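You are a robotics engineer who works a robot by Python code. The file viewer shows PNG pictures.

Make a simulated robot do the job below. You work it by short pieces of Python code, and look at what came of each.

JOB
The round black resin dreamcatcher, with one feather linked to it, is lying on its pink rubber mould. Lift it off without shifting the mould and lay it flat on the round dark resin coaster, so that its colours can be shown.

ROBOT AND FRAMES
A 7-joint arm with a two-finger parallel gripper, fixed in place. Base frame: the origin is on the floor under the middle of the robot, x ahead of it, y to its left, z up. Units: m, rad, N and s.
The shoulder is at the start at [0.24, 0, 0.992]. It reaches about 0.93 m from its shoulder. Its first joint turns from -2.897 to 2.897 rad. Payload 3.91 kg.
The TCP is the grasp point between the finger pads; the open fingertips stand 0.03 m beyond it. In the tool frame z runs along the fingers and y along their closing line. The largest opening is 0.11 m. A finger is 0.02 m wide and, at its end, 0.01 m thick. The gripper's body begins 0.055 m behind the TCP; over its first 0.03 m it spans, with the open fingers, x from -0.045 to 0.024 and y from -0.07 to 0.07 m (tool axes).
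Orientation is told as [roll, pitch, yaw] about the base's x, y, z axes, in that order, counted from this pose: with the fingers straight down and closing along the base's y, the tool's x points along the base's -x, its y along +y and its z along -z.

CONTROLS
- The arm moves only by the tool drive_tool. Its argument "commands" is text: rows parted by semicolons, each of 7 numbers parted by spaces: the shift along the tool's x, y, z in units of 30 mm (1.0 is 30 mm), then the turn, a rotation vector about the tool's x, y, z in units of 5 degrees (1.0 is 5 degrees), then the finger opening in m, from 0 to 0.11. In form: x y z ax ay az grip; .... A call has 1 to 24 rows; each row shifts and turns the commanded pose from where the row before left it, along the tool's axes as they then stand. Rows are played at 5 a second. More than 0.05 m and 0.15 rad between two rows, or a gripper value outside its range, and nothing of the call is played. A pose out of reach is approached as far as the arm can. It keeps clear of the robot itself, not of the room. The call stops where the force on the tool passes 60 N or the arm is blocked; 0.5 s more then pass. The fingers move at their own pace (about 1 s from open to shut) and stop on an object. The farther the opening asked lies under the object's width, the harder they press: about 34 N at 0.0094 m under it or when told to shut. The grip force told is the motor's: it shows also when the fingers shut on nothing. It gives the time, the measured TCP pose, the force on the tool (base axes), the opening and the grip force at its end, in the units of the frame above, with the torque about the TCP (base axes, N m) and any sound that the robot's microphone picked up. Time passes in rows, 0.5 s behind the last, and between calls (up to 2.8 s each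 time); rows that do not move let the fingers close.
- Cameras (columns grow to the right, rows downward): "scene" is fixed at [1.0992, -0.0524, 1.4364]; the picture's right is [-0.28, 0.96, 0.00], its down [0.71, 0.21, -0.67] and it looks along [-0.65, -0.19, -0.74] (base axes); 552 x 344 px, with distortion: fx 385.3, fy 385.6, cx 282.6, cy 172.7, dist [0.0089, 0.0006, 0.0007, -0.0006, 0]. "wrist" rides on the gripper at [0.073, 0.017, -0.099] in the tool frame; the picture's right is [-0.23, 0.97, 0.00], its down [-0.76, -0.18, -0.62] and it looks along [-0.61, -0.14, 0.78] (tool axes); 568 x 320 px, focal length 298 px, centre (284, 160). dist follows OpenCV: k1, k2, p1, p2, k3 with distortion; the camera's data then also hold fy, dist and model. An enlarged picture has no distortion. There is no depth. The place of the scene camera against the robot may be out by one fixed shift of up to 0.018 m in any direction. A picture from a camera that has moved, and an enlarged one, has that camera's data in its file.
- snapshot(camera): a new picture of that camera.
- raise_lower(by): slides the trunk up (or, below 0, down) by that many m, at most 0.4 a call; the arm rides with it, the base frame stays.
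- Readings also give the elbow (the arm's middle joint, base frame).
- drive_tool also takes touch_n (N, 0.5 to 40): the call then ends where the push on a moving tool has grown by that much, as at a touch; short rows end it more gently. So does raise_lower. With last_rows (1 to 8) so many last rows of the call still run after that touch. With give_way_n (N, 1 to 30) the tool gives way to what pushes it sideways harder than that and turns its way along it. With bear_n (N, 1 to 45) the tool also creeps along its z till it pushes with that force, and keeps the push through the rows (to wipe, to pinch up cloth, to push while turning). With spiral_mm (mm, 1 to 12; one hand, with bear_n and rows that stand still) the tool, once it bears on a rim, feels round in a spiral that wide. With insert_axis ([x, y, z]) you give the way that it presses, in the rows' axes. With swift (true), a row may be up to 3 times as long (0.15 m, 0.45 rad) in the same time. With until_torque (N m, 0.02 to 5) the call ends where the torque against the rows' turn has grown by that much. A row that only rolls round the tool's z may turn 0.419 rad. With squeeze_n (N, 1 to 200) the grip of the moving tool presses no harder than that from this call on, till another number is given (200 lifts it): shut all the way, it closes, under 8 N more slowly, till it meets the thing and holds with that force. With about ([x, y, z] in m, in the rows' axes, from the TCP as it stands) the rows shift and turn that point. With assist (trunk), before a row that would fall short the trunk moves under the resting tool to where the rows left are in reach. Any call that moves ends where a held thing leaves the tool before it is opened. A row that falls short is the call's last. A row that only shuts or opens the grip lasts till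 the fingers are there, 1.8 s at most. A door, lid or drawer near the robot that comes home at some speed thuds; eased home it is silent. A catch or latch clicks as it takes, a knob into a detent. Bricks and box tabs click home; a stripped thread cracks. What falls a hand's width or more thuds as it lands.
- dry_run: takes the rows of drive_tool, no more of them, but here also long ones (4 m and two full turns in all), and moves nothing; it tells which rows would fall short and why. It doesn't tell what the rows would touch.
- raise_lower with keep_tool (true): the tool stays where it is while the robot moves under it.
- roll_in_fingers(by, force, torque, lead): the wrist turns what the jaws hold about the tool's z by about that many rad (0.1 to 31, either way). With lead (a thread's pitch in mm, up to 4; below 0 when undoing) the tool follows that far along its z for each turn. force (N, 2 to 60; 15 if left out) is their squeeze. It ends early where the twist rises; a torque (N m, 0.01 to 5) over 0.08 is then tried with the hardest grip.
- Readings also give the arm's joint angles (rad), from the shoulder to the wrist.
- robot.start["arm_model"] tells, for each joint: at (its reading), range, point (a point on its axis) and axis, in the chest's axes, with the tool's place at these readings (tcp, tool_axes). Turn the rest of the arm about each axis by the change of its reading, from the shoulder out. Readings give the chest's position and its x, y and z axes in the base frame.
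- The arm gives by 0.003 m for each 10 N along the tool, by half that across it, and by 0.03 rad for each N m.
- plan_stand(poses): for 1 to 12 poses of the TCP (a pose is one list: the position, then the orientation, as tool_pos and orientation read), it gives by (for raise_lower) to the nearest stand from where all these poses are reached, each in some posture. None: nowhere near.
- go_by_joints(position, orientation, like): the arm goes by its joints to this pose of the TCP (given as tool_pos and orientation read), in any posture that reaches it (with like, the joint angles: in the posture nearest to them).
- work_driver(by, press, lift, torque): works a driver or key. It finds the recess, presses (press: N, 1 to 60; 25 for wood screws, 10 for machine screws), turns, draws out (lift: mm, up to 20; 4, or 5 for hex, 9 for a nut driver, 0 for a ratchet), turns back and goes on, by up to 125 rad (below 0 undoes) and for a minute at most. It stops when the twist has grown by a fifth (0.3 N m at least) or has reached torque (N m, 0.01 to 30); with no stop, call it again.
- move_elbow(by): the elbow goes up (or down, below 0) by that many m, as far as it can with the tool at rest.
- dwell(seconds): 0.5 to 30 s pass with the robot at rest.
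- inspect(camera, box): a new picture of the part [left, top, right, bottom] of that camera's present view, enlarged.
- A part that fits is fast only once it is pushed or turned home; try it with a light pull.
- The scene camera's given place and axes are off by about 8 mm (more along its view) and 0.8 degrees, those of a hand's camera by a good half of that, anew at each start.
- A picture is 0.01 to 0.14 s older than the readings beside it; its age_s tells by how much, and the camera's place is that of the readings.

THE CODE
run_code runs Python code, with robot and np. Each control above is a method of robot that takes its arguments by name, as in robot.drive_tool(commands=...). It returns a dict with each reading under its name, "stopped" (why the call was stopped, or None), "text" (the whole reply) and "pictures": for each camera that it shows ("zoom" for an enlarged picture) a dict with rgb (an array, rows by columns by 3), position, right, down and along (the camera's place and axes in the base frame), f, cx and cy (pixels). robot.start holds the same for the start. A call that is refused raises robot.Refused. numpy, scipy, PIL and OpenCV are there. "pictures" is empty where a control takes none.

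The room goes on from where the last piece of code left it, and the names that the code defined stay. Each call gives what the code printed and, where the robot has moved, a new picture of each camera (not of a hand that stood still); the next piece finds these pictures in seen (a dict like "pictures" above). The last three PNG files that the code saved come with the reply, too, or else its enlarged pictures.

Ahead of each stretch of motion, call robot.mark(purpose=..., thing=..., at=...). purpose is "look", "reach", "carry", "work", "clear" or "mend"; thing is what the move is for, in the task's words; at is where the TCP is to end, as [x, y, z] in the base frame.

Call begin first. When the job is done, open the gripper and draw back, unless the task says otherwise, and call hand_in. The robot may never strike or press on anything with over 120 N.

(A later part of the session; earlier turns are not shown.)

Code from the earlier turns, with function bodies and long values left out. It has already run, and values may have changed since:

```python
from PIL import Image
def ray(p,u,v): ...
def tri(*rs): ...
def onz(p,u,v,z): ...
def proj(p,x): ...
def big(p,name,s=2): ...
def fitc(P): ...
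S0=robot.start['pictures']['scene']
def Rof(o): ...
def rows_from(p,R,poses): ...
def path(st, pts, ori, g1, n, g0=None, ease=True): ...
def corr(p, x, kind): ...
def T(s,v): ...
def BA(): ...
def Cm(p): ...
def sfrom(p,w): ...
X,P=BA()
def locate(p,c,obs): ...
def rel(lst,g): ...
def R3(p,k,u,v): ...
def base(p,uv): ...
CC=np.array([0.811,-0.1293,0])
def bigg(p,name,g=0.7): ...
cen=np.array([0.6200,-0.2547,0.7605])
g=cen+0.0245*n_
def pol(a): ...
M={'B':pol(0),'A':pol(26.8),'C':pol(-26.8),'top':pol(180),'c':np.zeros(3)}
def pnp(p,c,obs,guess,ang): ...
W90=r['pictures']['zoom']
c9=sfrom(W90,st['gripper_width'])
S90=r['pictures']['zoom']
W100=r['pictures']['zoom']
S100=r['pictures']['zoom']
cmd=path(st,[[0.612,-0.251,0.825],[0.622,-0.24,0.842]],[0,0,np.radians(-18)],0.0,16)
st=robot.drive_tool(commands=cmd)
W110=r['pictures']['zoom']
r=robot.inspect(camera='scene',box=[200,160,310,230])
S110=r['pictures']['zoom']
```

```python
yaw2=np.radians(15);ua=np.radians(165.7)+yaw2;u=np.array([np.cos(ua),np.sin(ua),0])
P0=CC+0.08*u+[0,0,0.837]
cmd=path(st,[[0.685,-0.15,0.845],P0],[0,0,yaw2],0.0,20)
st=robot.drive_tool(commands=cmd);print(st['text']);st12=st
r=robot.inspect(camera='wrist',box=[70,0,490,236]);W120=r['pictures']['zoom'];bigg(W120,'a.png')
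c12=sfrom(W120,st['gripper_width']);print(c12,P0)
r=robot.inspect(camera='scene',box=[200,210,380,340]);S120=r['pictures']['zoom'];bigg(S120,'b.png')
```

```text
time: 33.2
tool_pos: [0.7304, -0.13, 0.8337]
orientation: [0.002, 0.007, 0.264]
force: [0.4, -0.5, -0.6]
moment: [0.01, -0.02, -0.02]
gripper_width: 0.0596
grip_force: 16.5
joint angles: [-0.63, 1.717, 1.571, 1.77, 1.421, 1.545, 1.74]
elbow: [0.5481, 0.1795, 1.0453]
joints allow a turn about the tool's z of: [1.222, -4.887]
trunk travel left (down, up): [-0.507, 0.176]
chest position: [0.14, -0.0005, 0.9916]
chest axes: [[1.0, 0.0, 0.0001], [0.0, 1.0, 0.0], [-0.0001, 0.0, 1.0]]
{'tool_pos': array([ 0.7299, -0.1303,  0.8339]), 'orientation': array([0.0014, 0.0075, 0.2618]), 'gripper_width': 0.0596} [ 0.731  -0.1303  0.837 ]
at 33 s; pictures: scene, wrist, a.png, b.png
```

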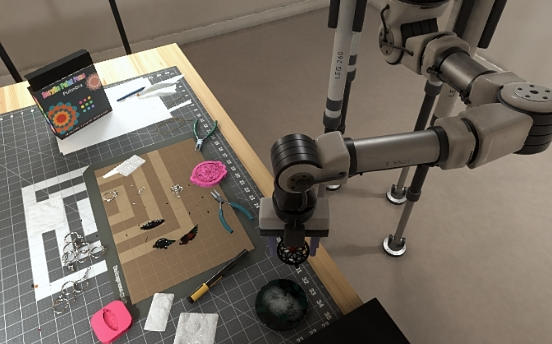

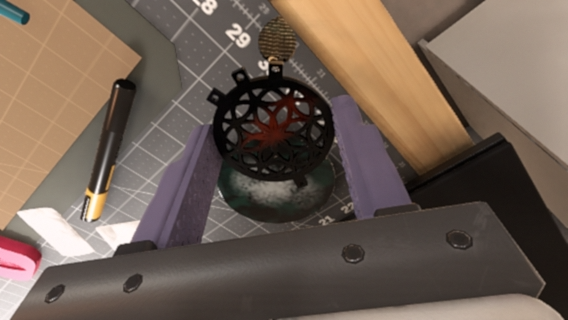

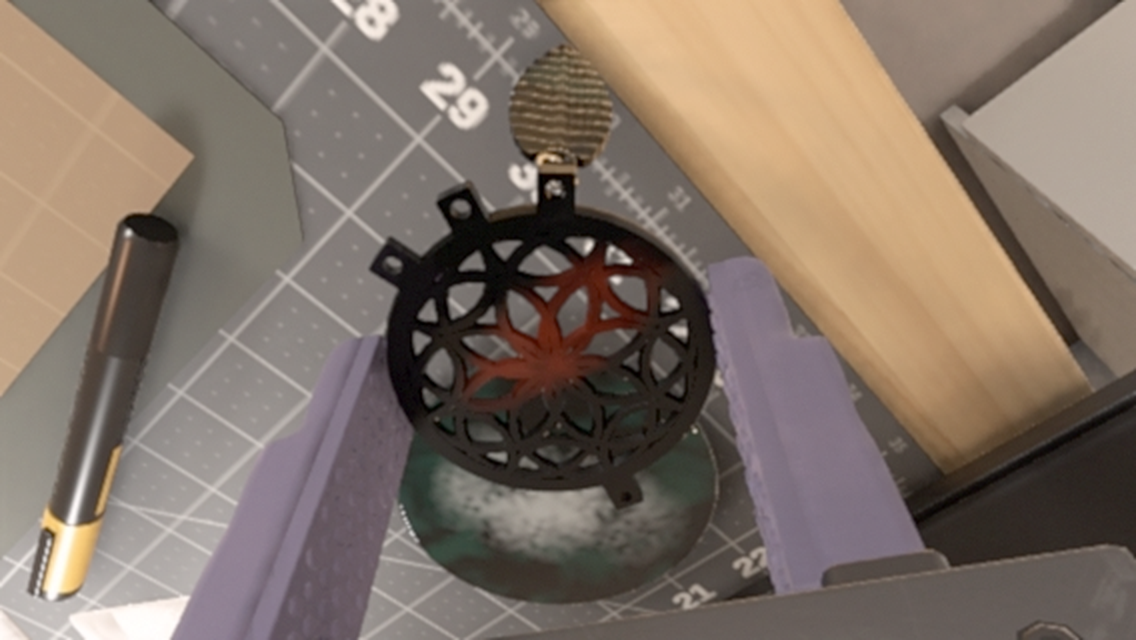

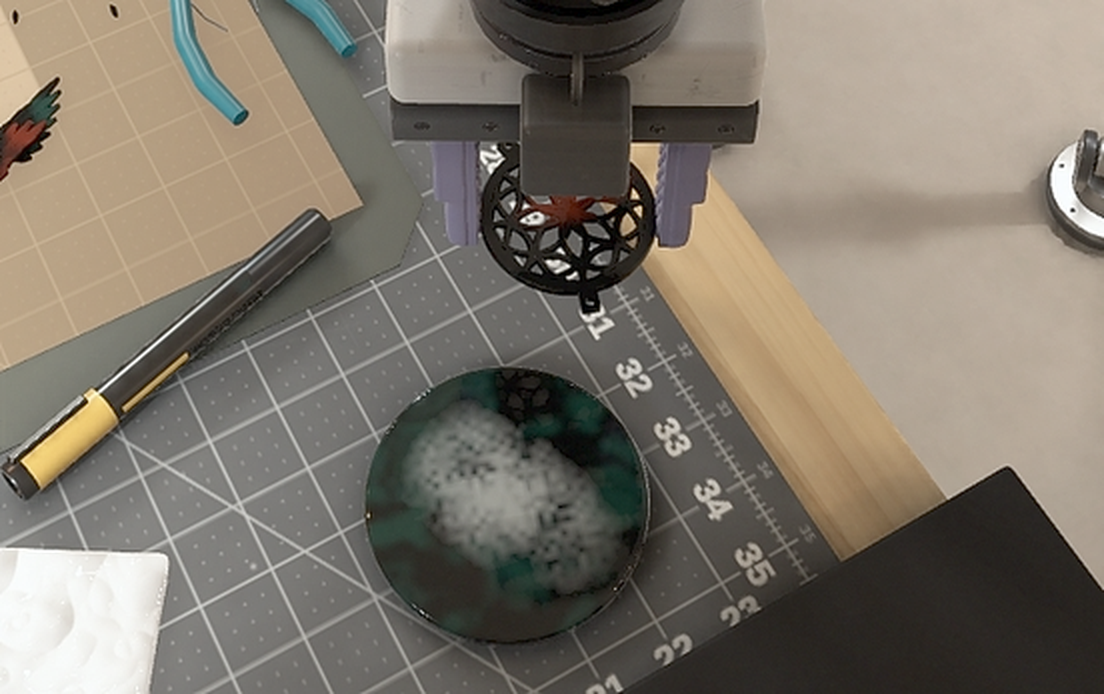

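```python
print(fitc([onz(corr(W120,X,'w'),a/2,b/2,0.757) for a,b in [(399,490),(415,540),(470,585),(555,603),(640,585),(700,535),(718,480),(698,428)]]))
cmd=path(st,[CC+0.02*u+[0,0,0.825],CC+[0,0,0.796]],[0,0.002,yaw2],0.0,16)
st=robot.drive_tool(commands=cmd);print(st['text']);st13=st
r=robot.inspect(camera='wrist',box=[70,0,490,236]);W130=r['pictures']['zoom'];bigg(W130,'a.png')
c13=sfrom(W130,st['gripper_width']);print(c13)
r=robot.inspect(camera='scene',box=[225,260,340,335]);S130=r['pictures']['zoom'];bigg(S130,'b.png')
```

```text
(array([ 0.811 , -0.1289,  0.0472]), np.float64(0.0008262944022577809))
time: 36.8
tool_pos: [0.8102, -0.1316, 0.7971]
orientation: [0.001, 0.0, 0.263]
force: [1.0, -0.9, 0.5]
moment: [0.0, 0.02, 0.0]
gripper_width: 0.0596
grip_force: 15.9
joint angles: [-0.499, 1.655, 1.639, 1.454, 1.48, 1.515, 1.927]
elbow: [0.5728, 0.141, 1.0181]
joints allow a turn about the tool's z of: [1.047, -5.061]
trunk travel left (down, up): [-0.507, 0.176]
chest position: [0.1402, -0.0006, 0.9916]
chest axes: [[1.0, 0.0, -0.0001], [0.0, 1.0, 0.0001], [0.0001, -0.0001, 1.0]]
{'tool_pos': array([ 0.8095, -0.132 ,  0.7973]), 'orientation': array([0.0028, 0.0004, 0.2624]), 'gripper_width': 0.0596}
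at 37 s; pictures: scene, wrist, a.png, b.png
```

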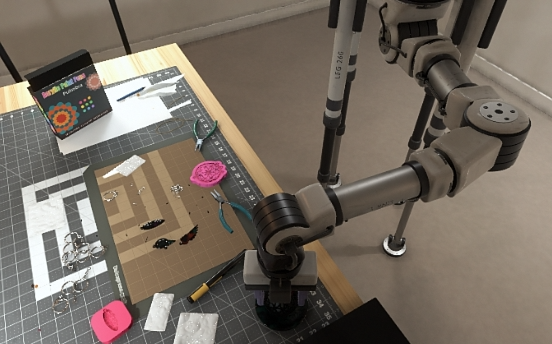

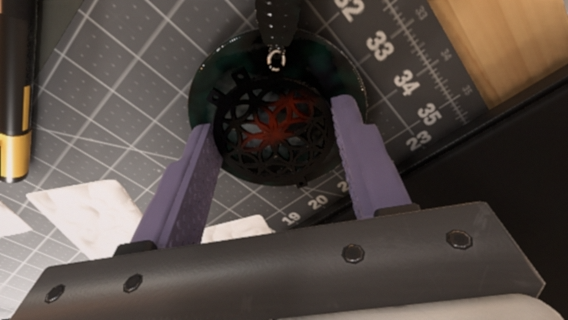

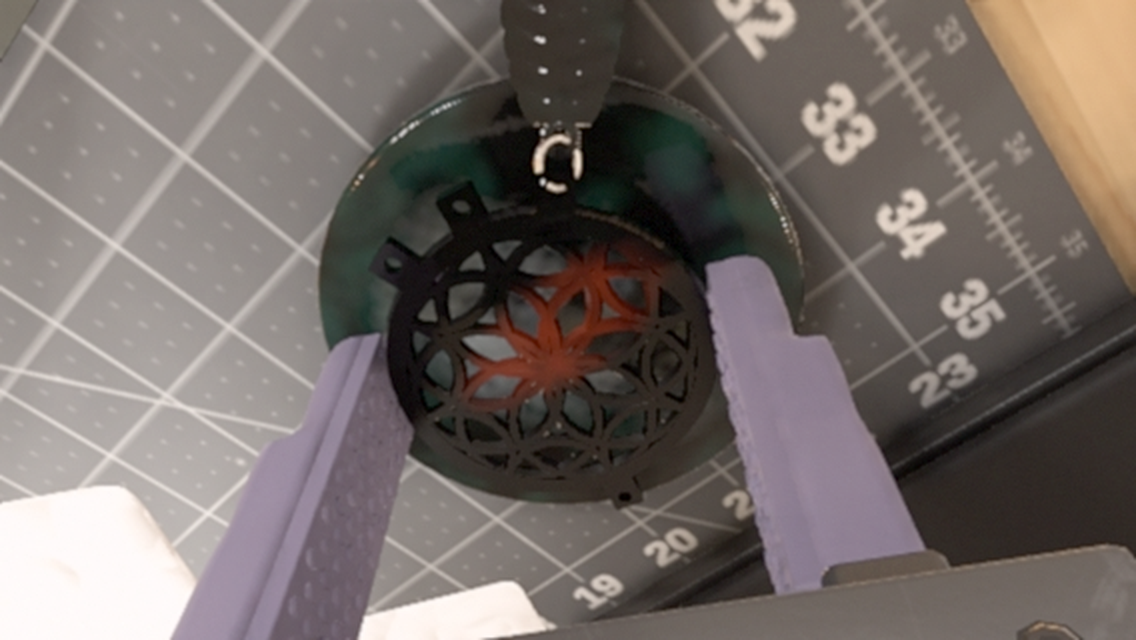

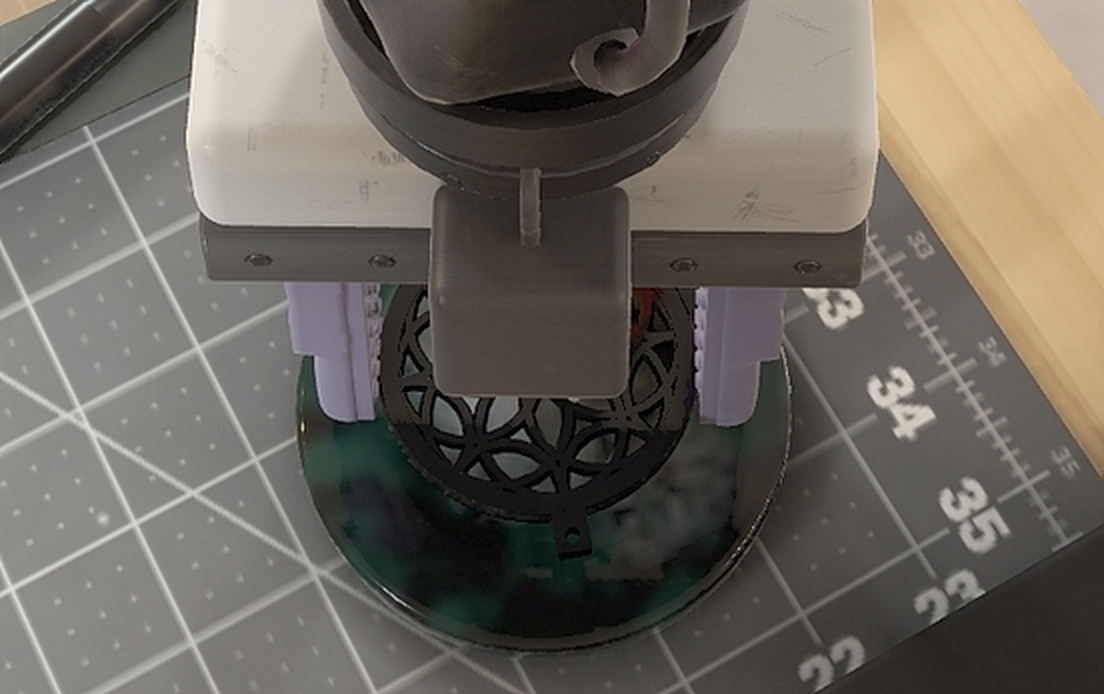

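```python
f=fitc([onz(corr(W130,X,'w'),a/2,b/2,0.757) for a,b in [(319,285),(350,188),(410,125),(470,93),(650,88),(745,155),(803,280),(690,468),(560,503),(450,484)]]);print(f)
e=Rof(c13['orientation']).T@(np.r_[f[0][:2],0.757]-c13['tool_pos'])*1000;print(e)
ex,ey=np.clip(e[0]-1,-4,0),np.clip(e[1],-3,3)
cmd=rel([(ex/3,ey/3,1.5),(ex/3,ey/3,2),(ex/3,ey/3,2),(0,0,1)]+[(0,0,0.5)]*16,0.0)
st=robot.drive_tool(commands=cmd,touch_n=2);print(st['text']);st14=st
r=robot.inspect(camera='wrist',box=[70,0,490,236]);W140=r['pictures']['zoom'];bigg(W140,'a.png')
r=robot.inspect(camera='scene',box=[225,260,340,335]);S140=r['pictures']['zoom'];bigg(S140,'b.png')
```

```text
(array([ 0.812 , -0.1304,  0.0478]), np.float64(0.001299789991392769))
[-2.8627  0.7979 40.3234]
time: 38.8
tool_pos: [0.8118, -0.1282, 0.7916]
orientation: [0.001, 0.0, 0.263]
force: [-0.2, -0.6, 0.7]
moment: [0.06, 0.01, -0.01]
gripper_width: 0.0596
grip_force: 16.1
joint angles: [-0.497, 1.646, 1.646, 1.442, 1.487, 1.508, 1.941]
elbow: [0.5723, 0.1418, 1.0174]
joints allow a turn about the tool's z of: [1.047, -5.236]
trunk travel left (down, up): [-0.507, 0.176]
chest position: [0.1401, -0.0005, 0.9916]
chest axes: [[1.0, 0.0, 0.0], [0.0, 1.0, 0.0], [0.0, 0.0, 1.0]]
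stopped in row 8: the force on the tool changed by as much as was asked; the commanded pose now lies on the row's line, as far along as the tool got
at 39 s; pictures: scene, wrist, a.png, b.png
```

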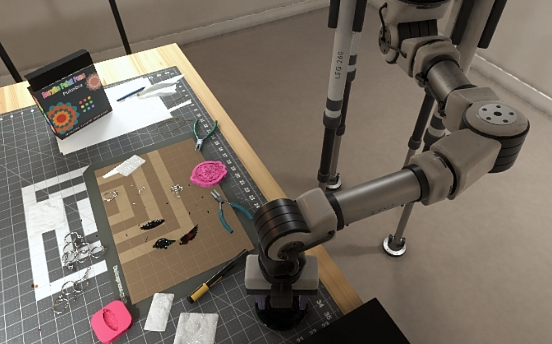

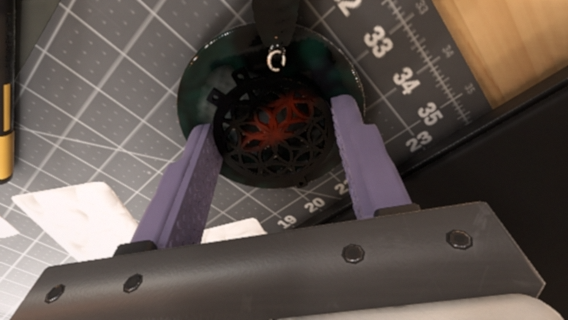

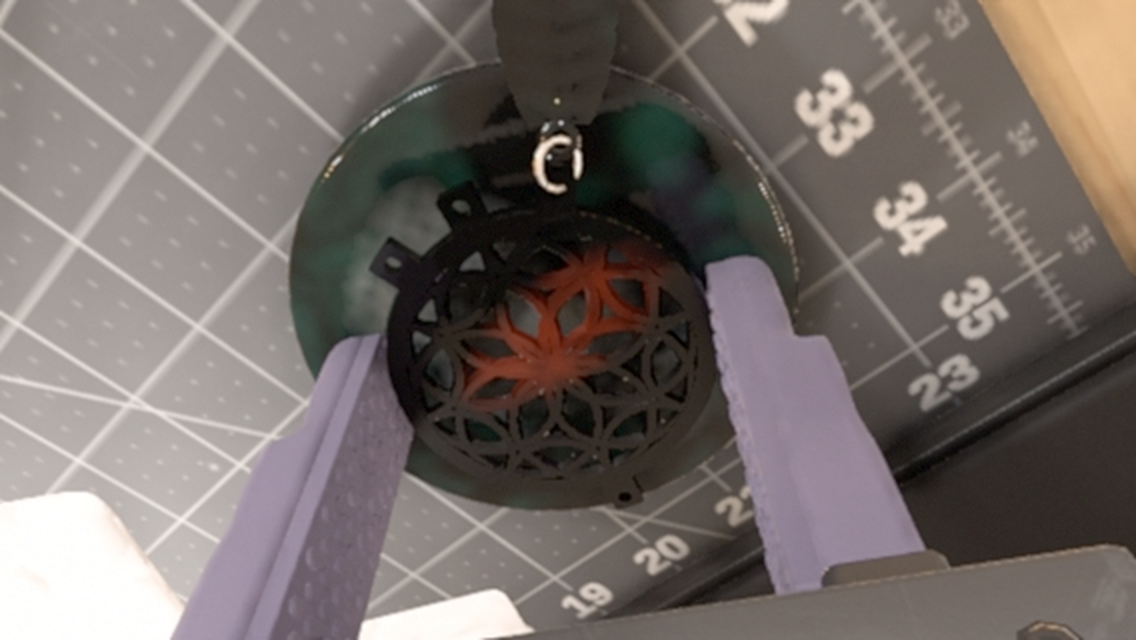

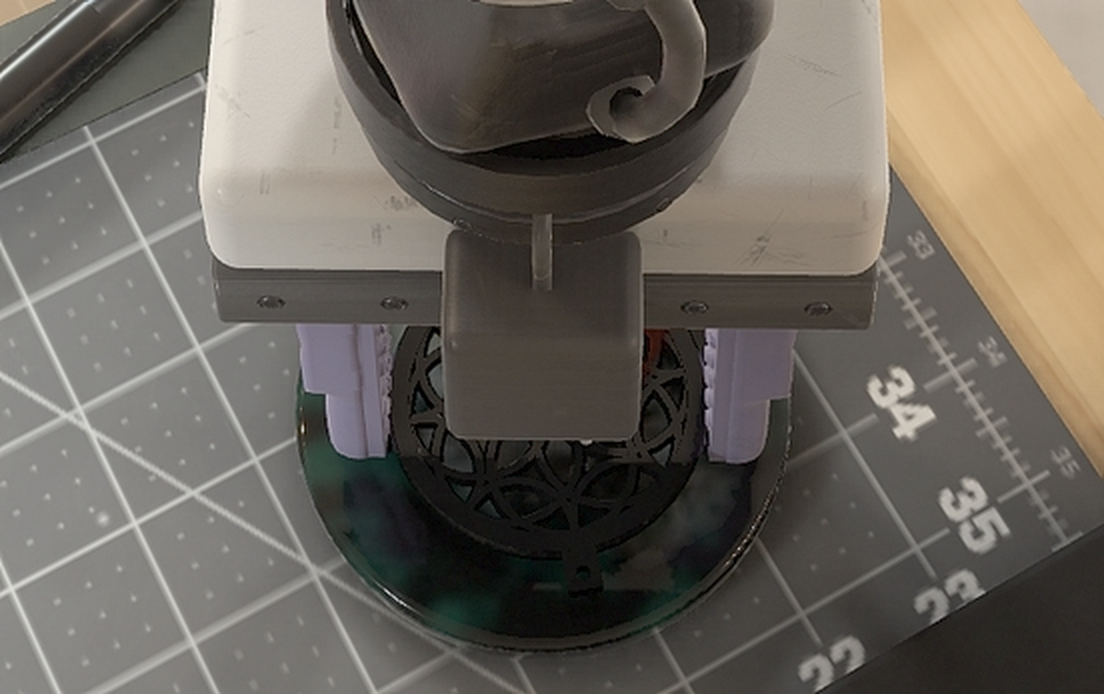

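```python
end=[0.775,-0.128,0.90]
robot.mark(purpose='clear',thing='dreamcatcher',at=end)
cmd=rel([(0,0,-0.3)],0.063)+'; '+rel([(0,0,0)]*2,0.068)+'; '+path(st,[[0.812,-0.128,0.87],end],[0,0,yaw2],0.09,12,g0=0.068)
st=robot.drive_tool(commands=cmd);print(st['text']);st15=st
r=robot.inspect(camera='wrist',box=[150,0,410,150]);W150=r['pictures']['zoom'];bigg(W150,'a.png')
c15=sfrom(W150,st['gripper_width'])
r=robot.inspect(camera='scene',box=[220,250,345,335]);S150=r['pictures']['zoom'];bigg(S150,'b.png')
r=robot.inspect(camera='scene',box=[185,153,240,190]);big(r['pictures']['zoom'],'c.png')
```

```text
time: 42.3
tool_pos: [0.7781, -0.1297, 0.9009]
orientation: [0.0, 0.003, 0.263]
force: [0.6, -0.1, -0.7]
moment: [0.03, -0.03, 0.0]
gripper_width: 0.09
grip_force: 0.0
joint angles: [-0.557, 1.791, 1.508, 1.545, 1.347, 1.639, 1.876]
elbow: [0.5548, 0.1539, 1.0742]
joints allow a turn about the tool's z of: [1.047, -4.887]
trunk travel left (down, up): [-0.507, 0.176]
chest position: [0.1401, -0.0005, 0.9916]
chest axes: [[1.0, 0.0, 0.0], [0.0, 1.0, 0.0], [0.0, 0.0, 1.0]]
at 42 s; pictures: scene, wrist, a.png, b.png, c.png
```

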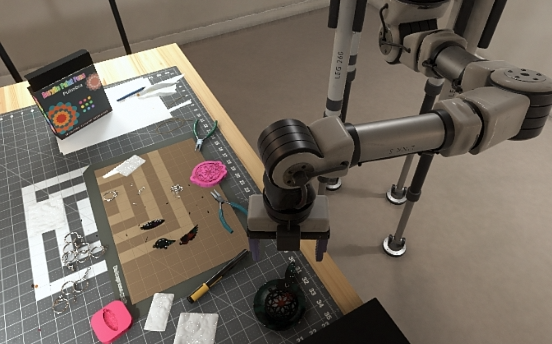

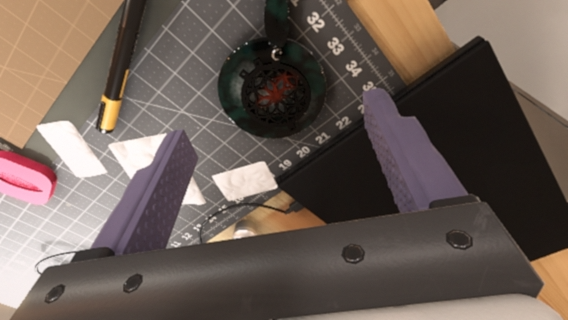

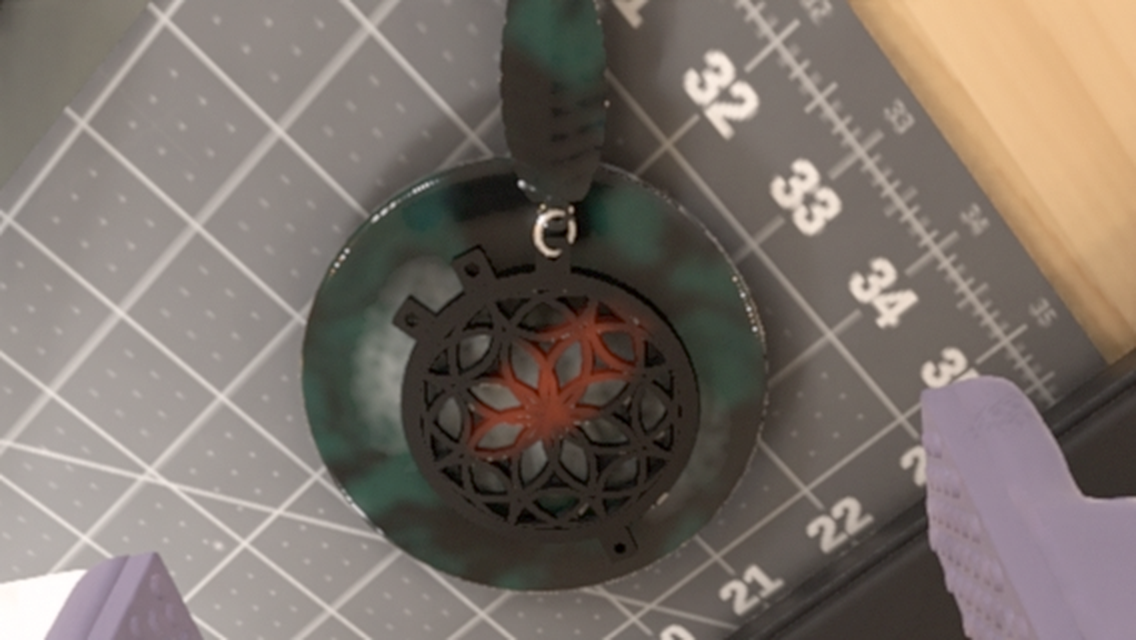

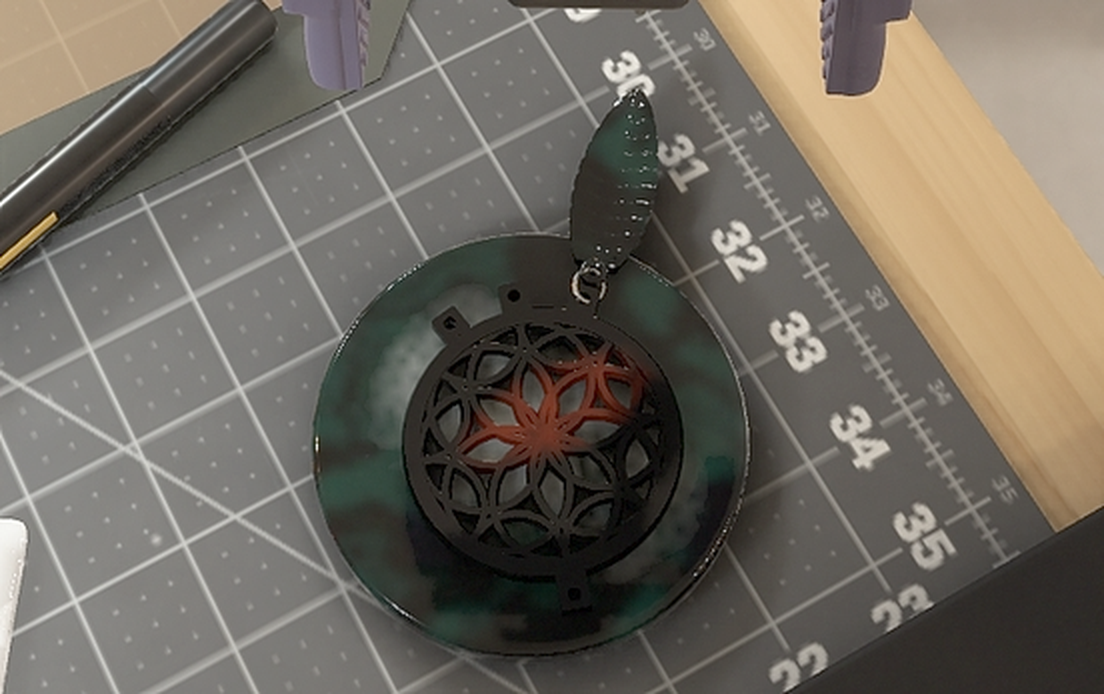

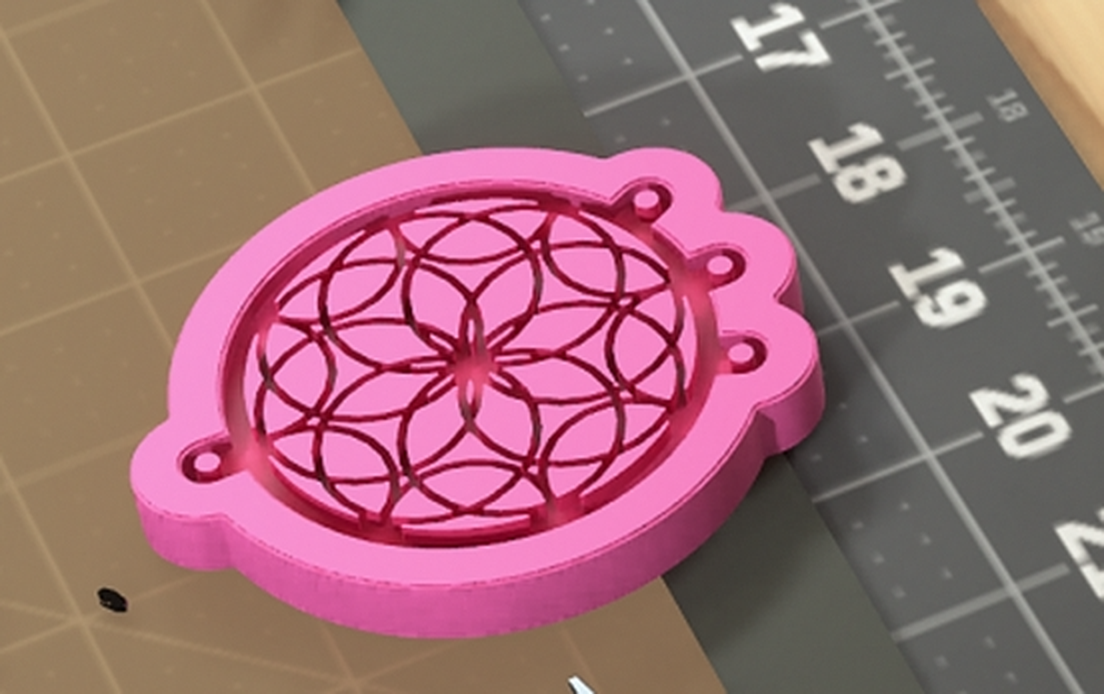

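```python
H={}
for n,a,b in [('A',(412,319),(449,323)),('B',(473,270),(514,296)),('C',(553,252),(586,299)),('top',(620,547),(574,593)),('c',(549,413),(543,437))]:
    t=tri(R3(W150,'w',*a),R3(S150,'s',*b));H[n]=t[0];print(n,t)
A=np.array(list(H.values()));nn=np.linalg.svd(A-A.mean(0))[2][2];print('tilt',np.degrees(np.arccos(abs(nn[2]))))
Sf=robot.snapshot(camera='scene')['pictures']['scene']
Image.fromarray(np.hstack([S0['rgb'][40:,:340],Sf['rgb'][40:,:340]])).resize((1360,608),Image.LANCZOS).save('a.png')
```

```text
A (array([ 0.794 , -0.1566,  0.7607]), [9.52564007447653e-05, 9.525640074483488e-05])
B (array([ 0.7839, -0.1445,  0.7608]), [0.00017680405337960458, 0.0001768040533796021])
C (array([ 0.78  , -0.1291,  0.7604]), [0.0005052048559622569, 0.0005052048559621869])
top (array([ 0.8445, -0.1134,  0.7605]), [5.198626946890441e-05, 5.1986269468919136e-05])
c (array([ 0.8133, -0.1294,  0.7599]), [0.0002949287643939386, 0.00029492876439401257])
tilt 0.5870961841157001
at 42 s; pictures: a.png
```

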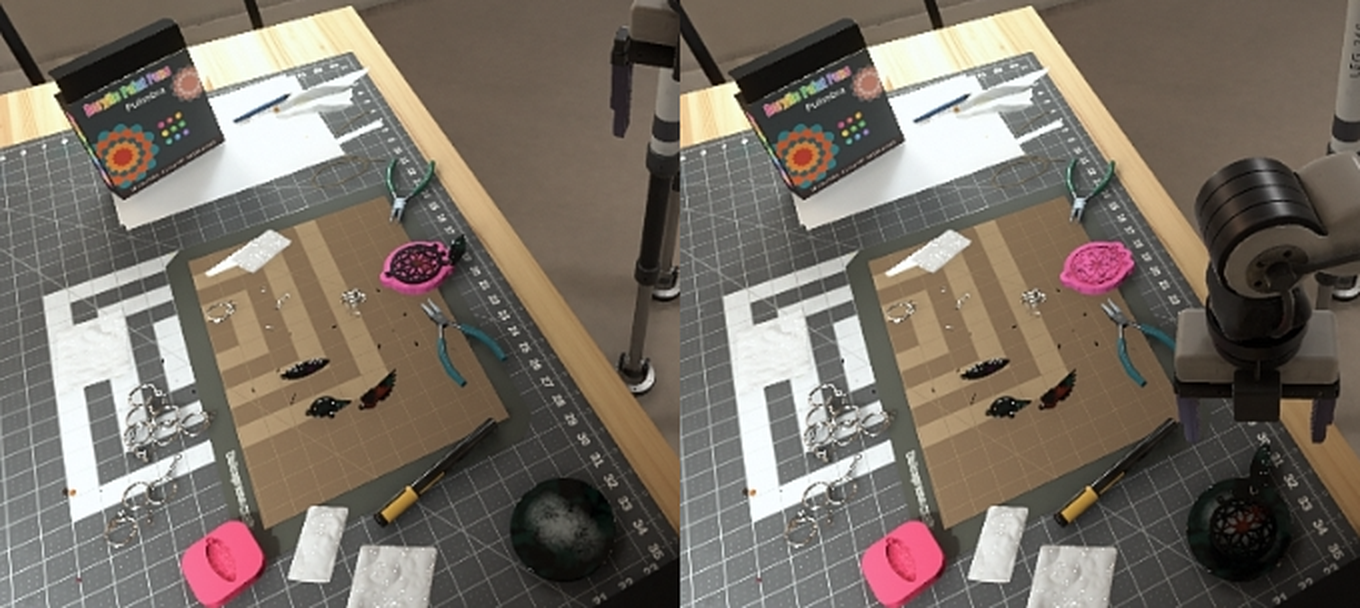

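Request:
hand_in()

```text
Handed in.
```

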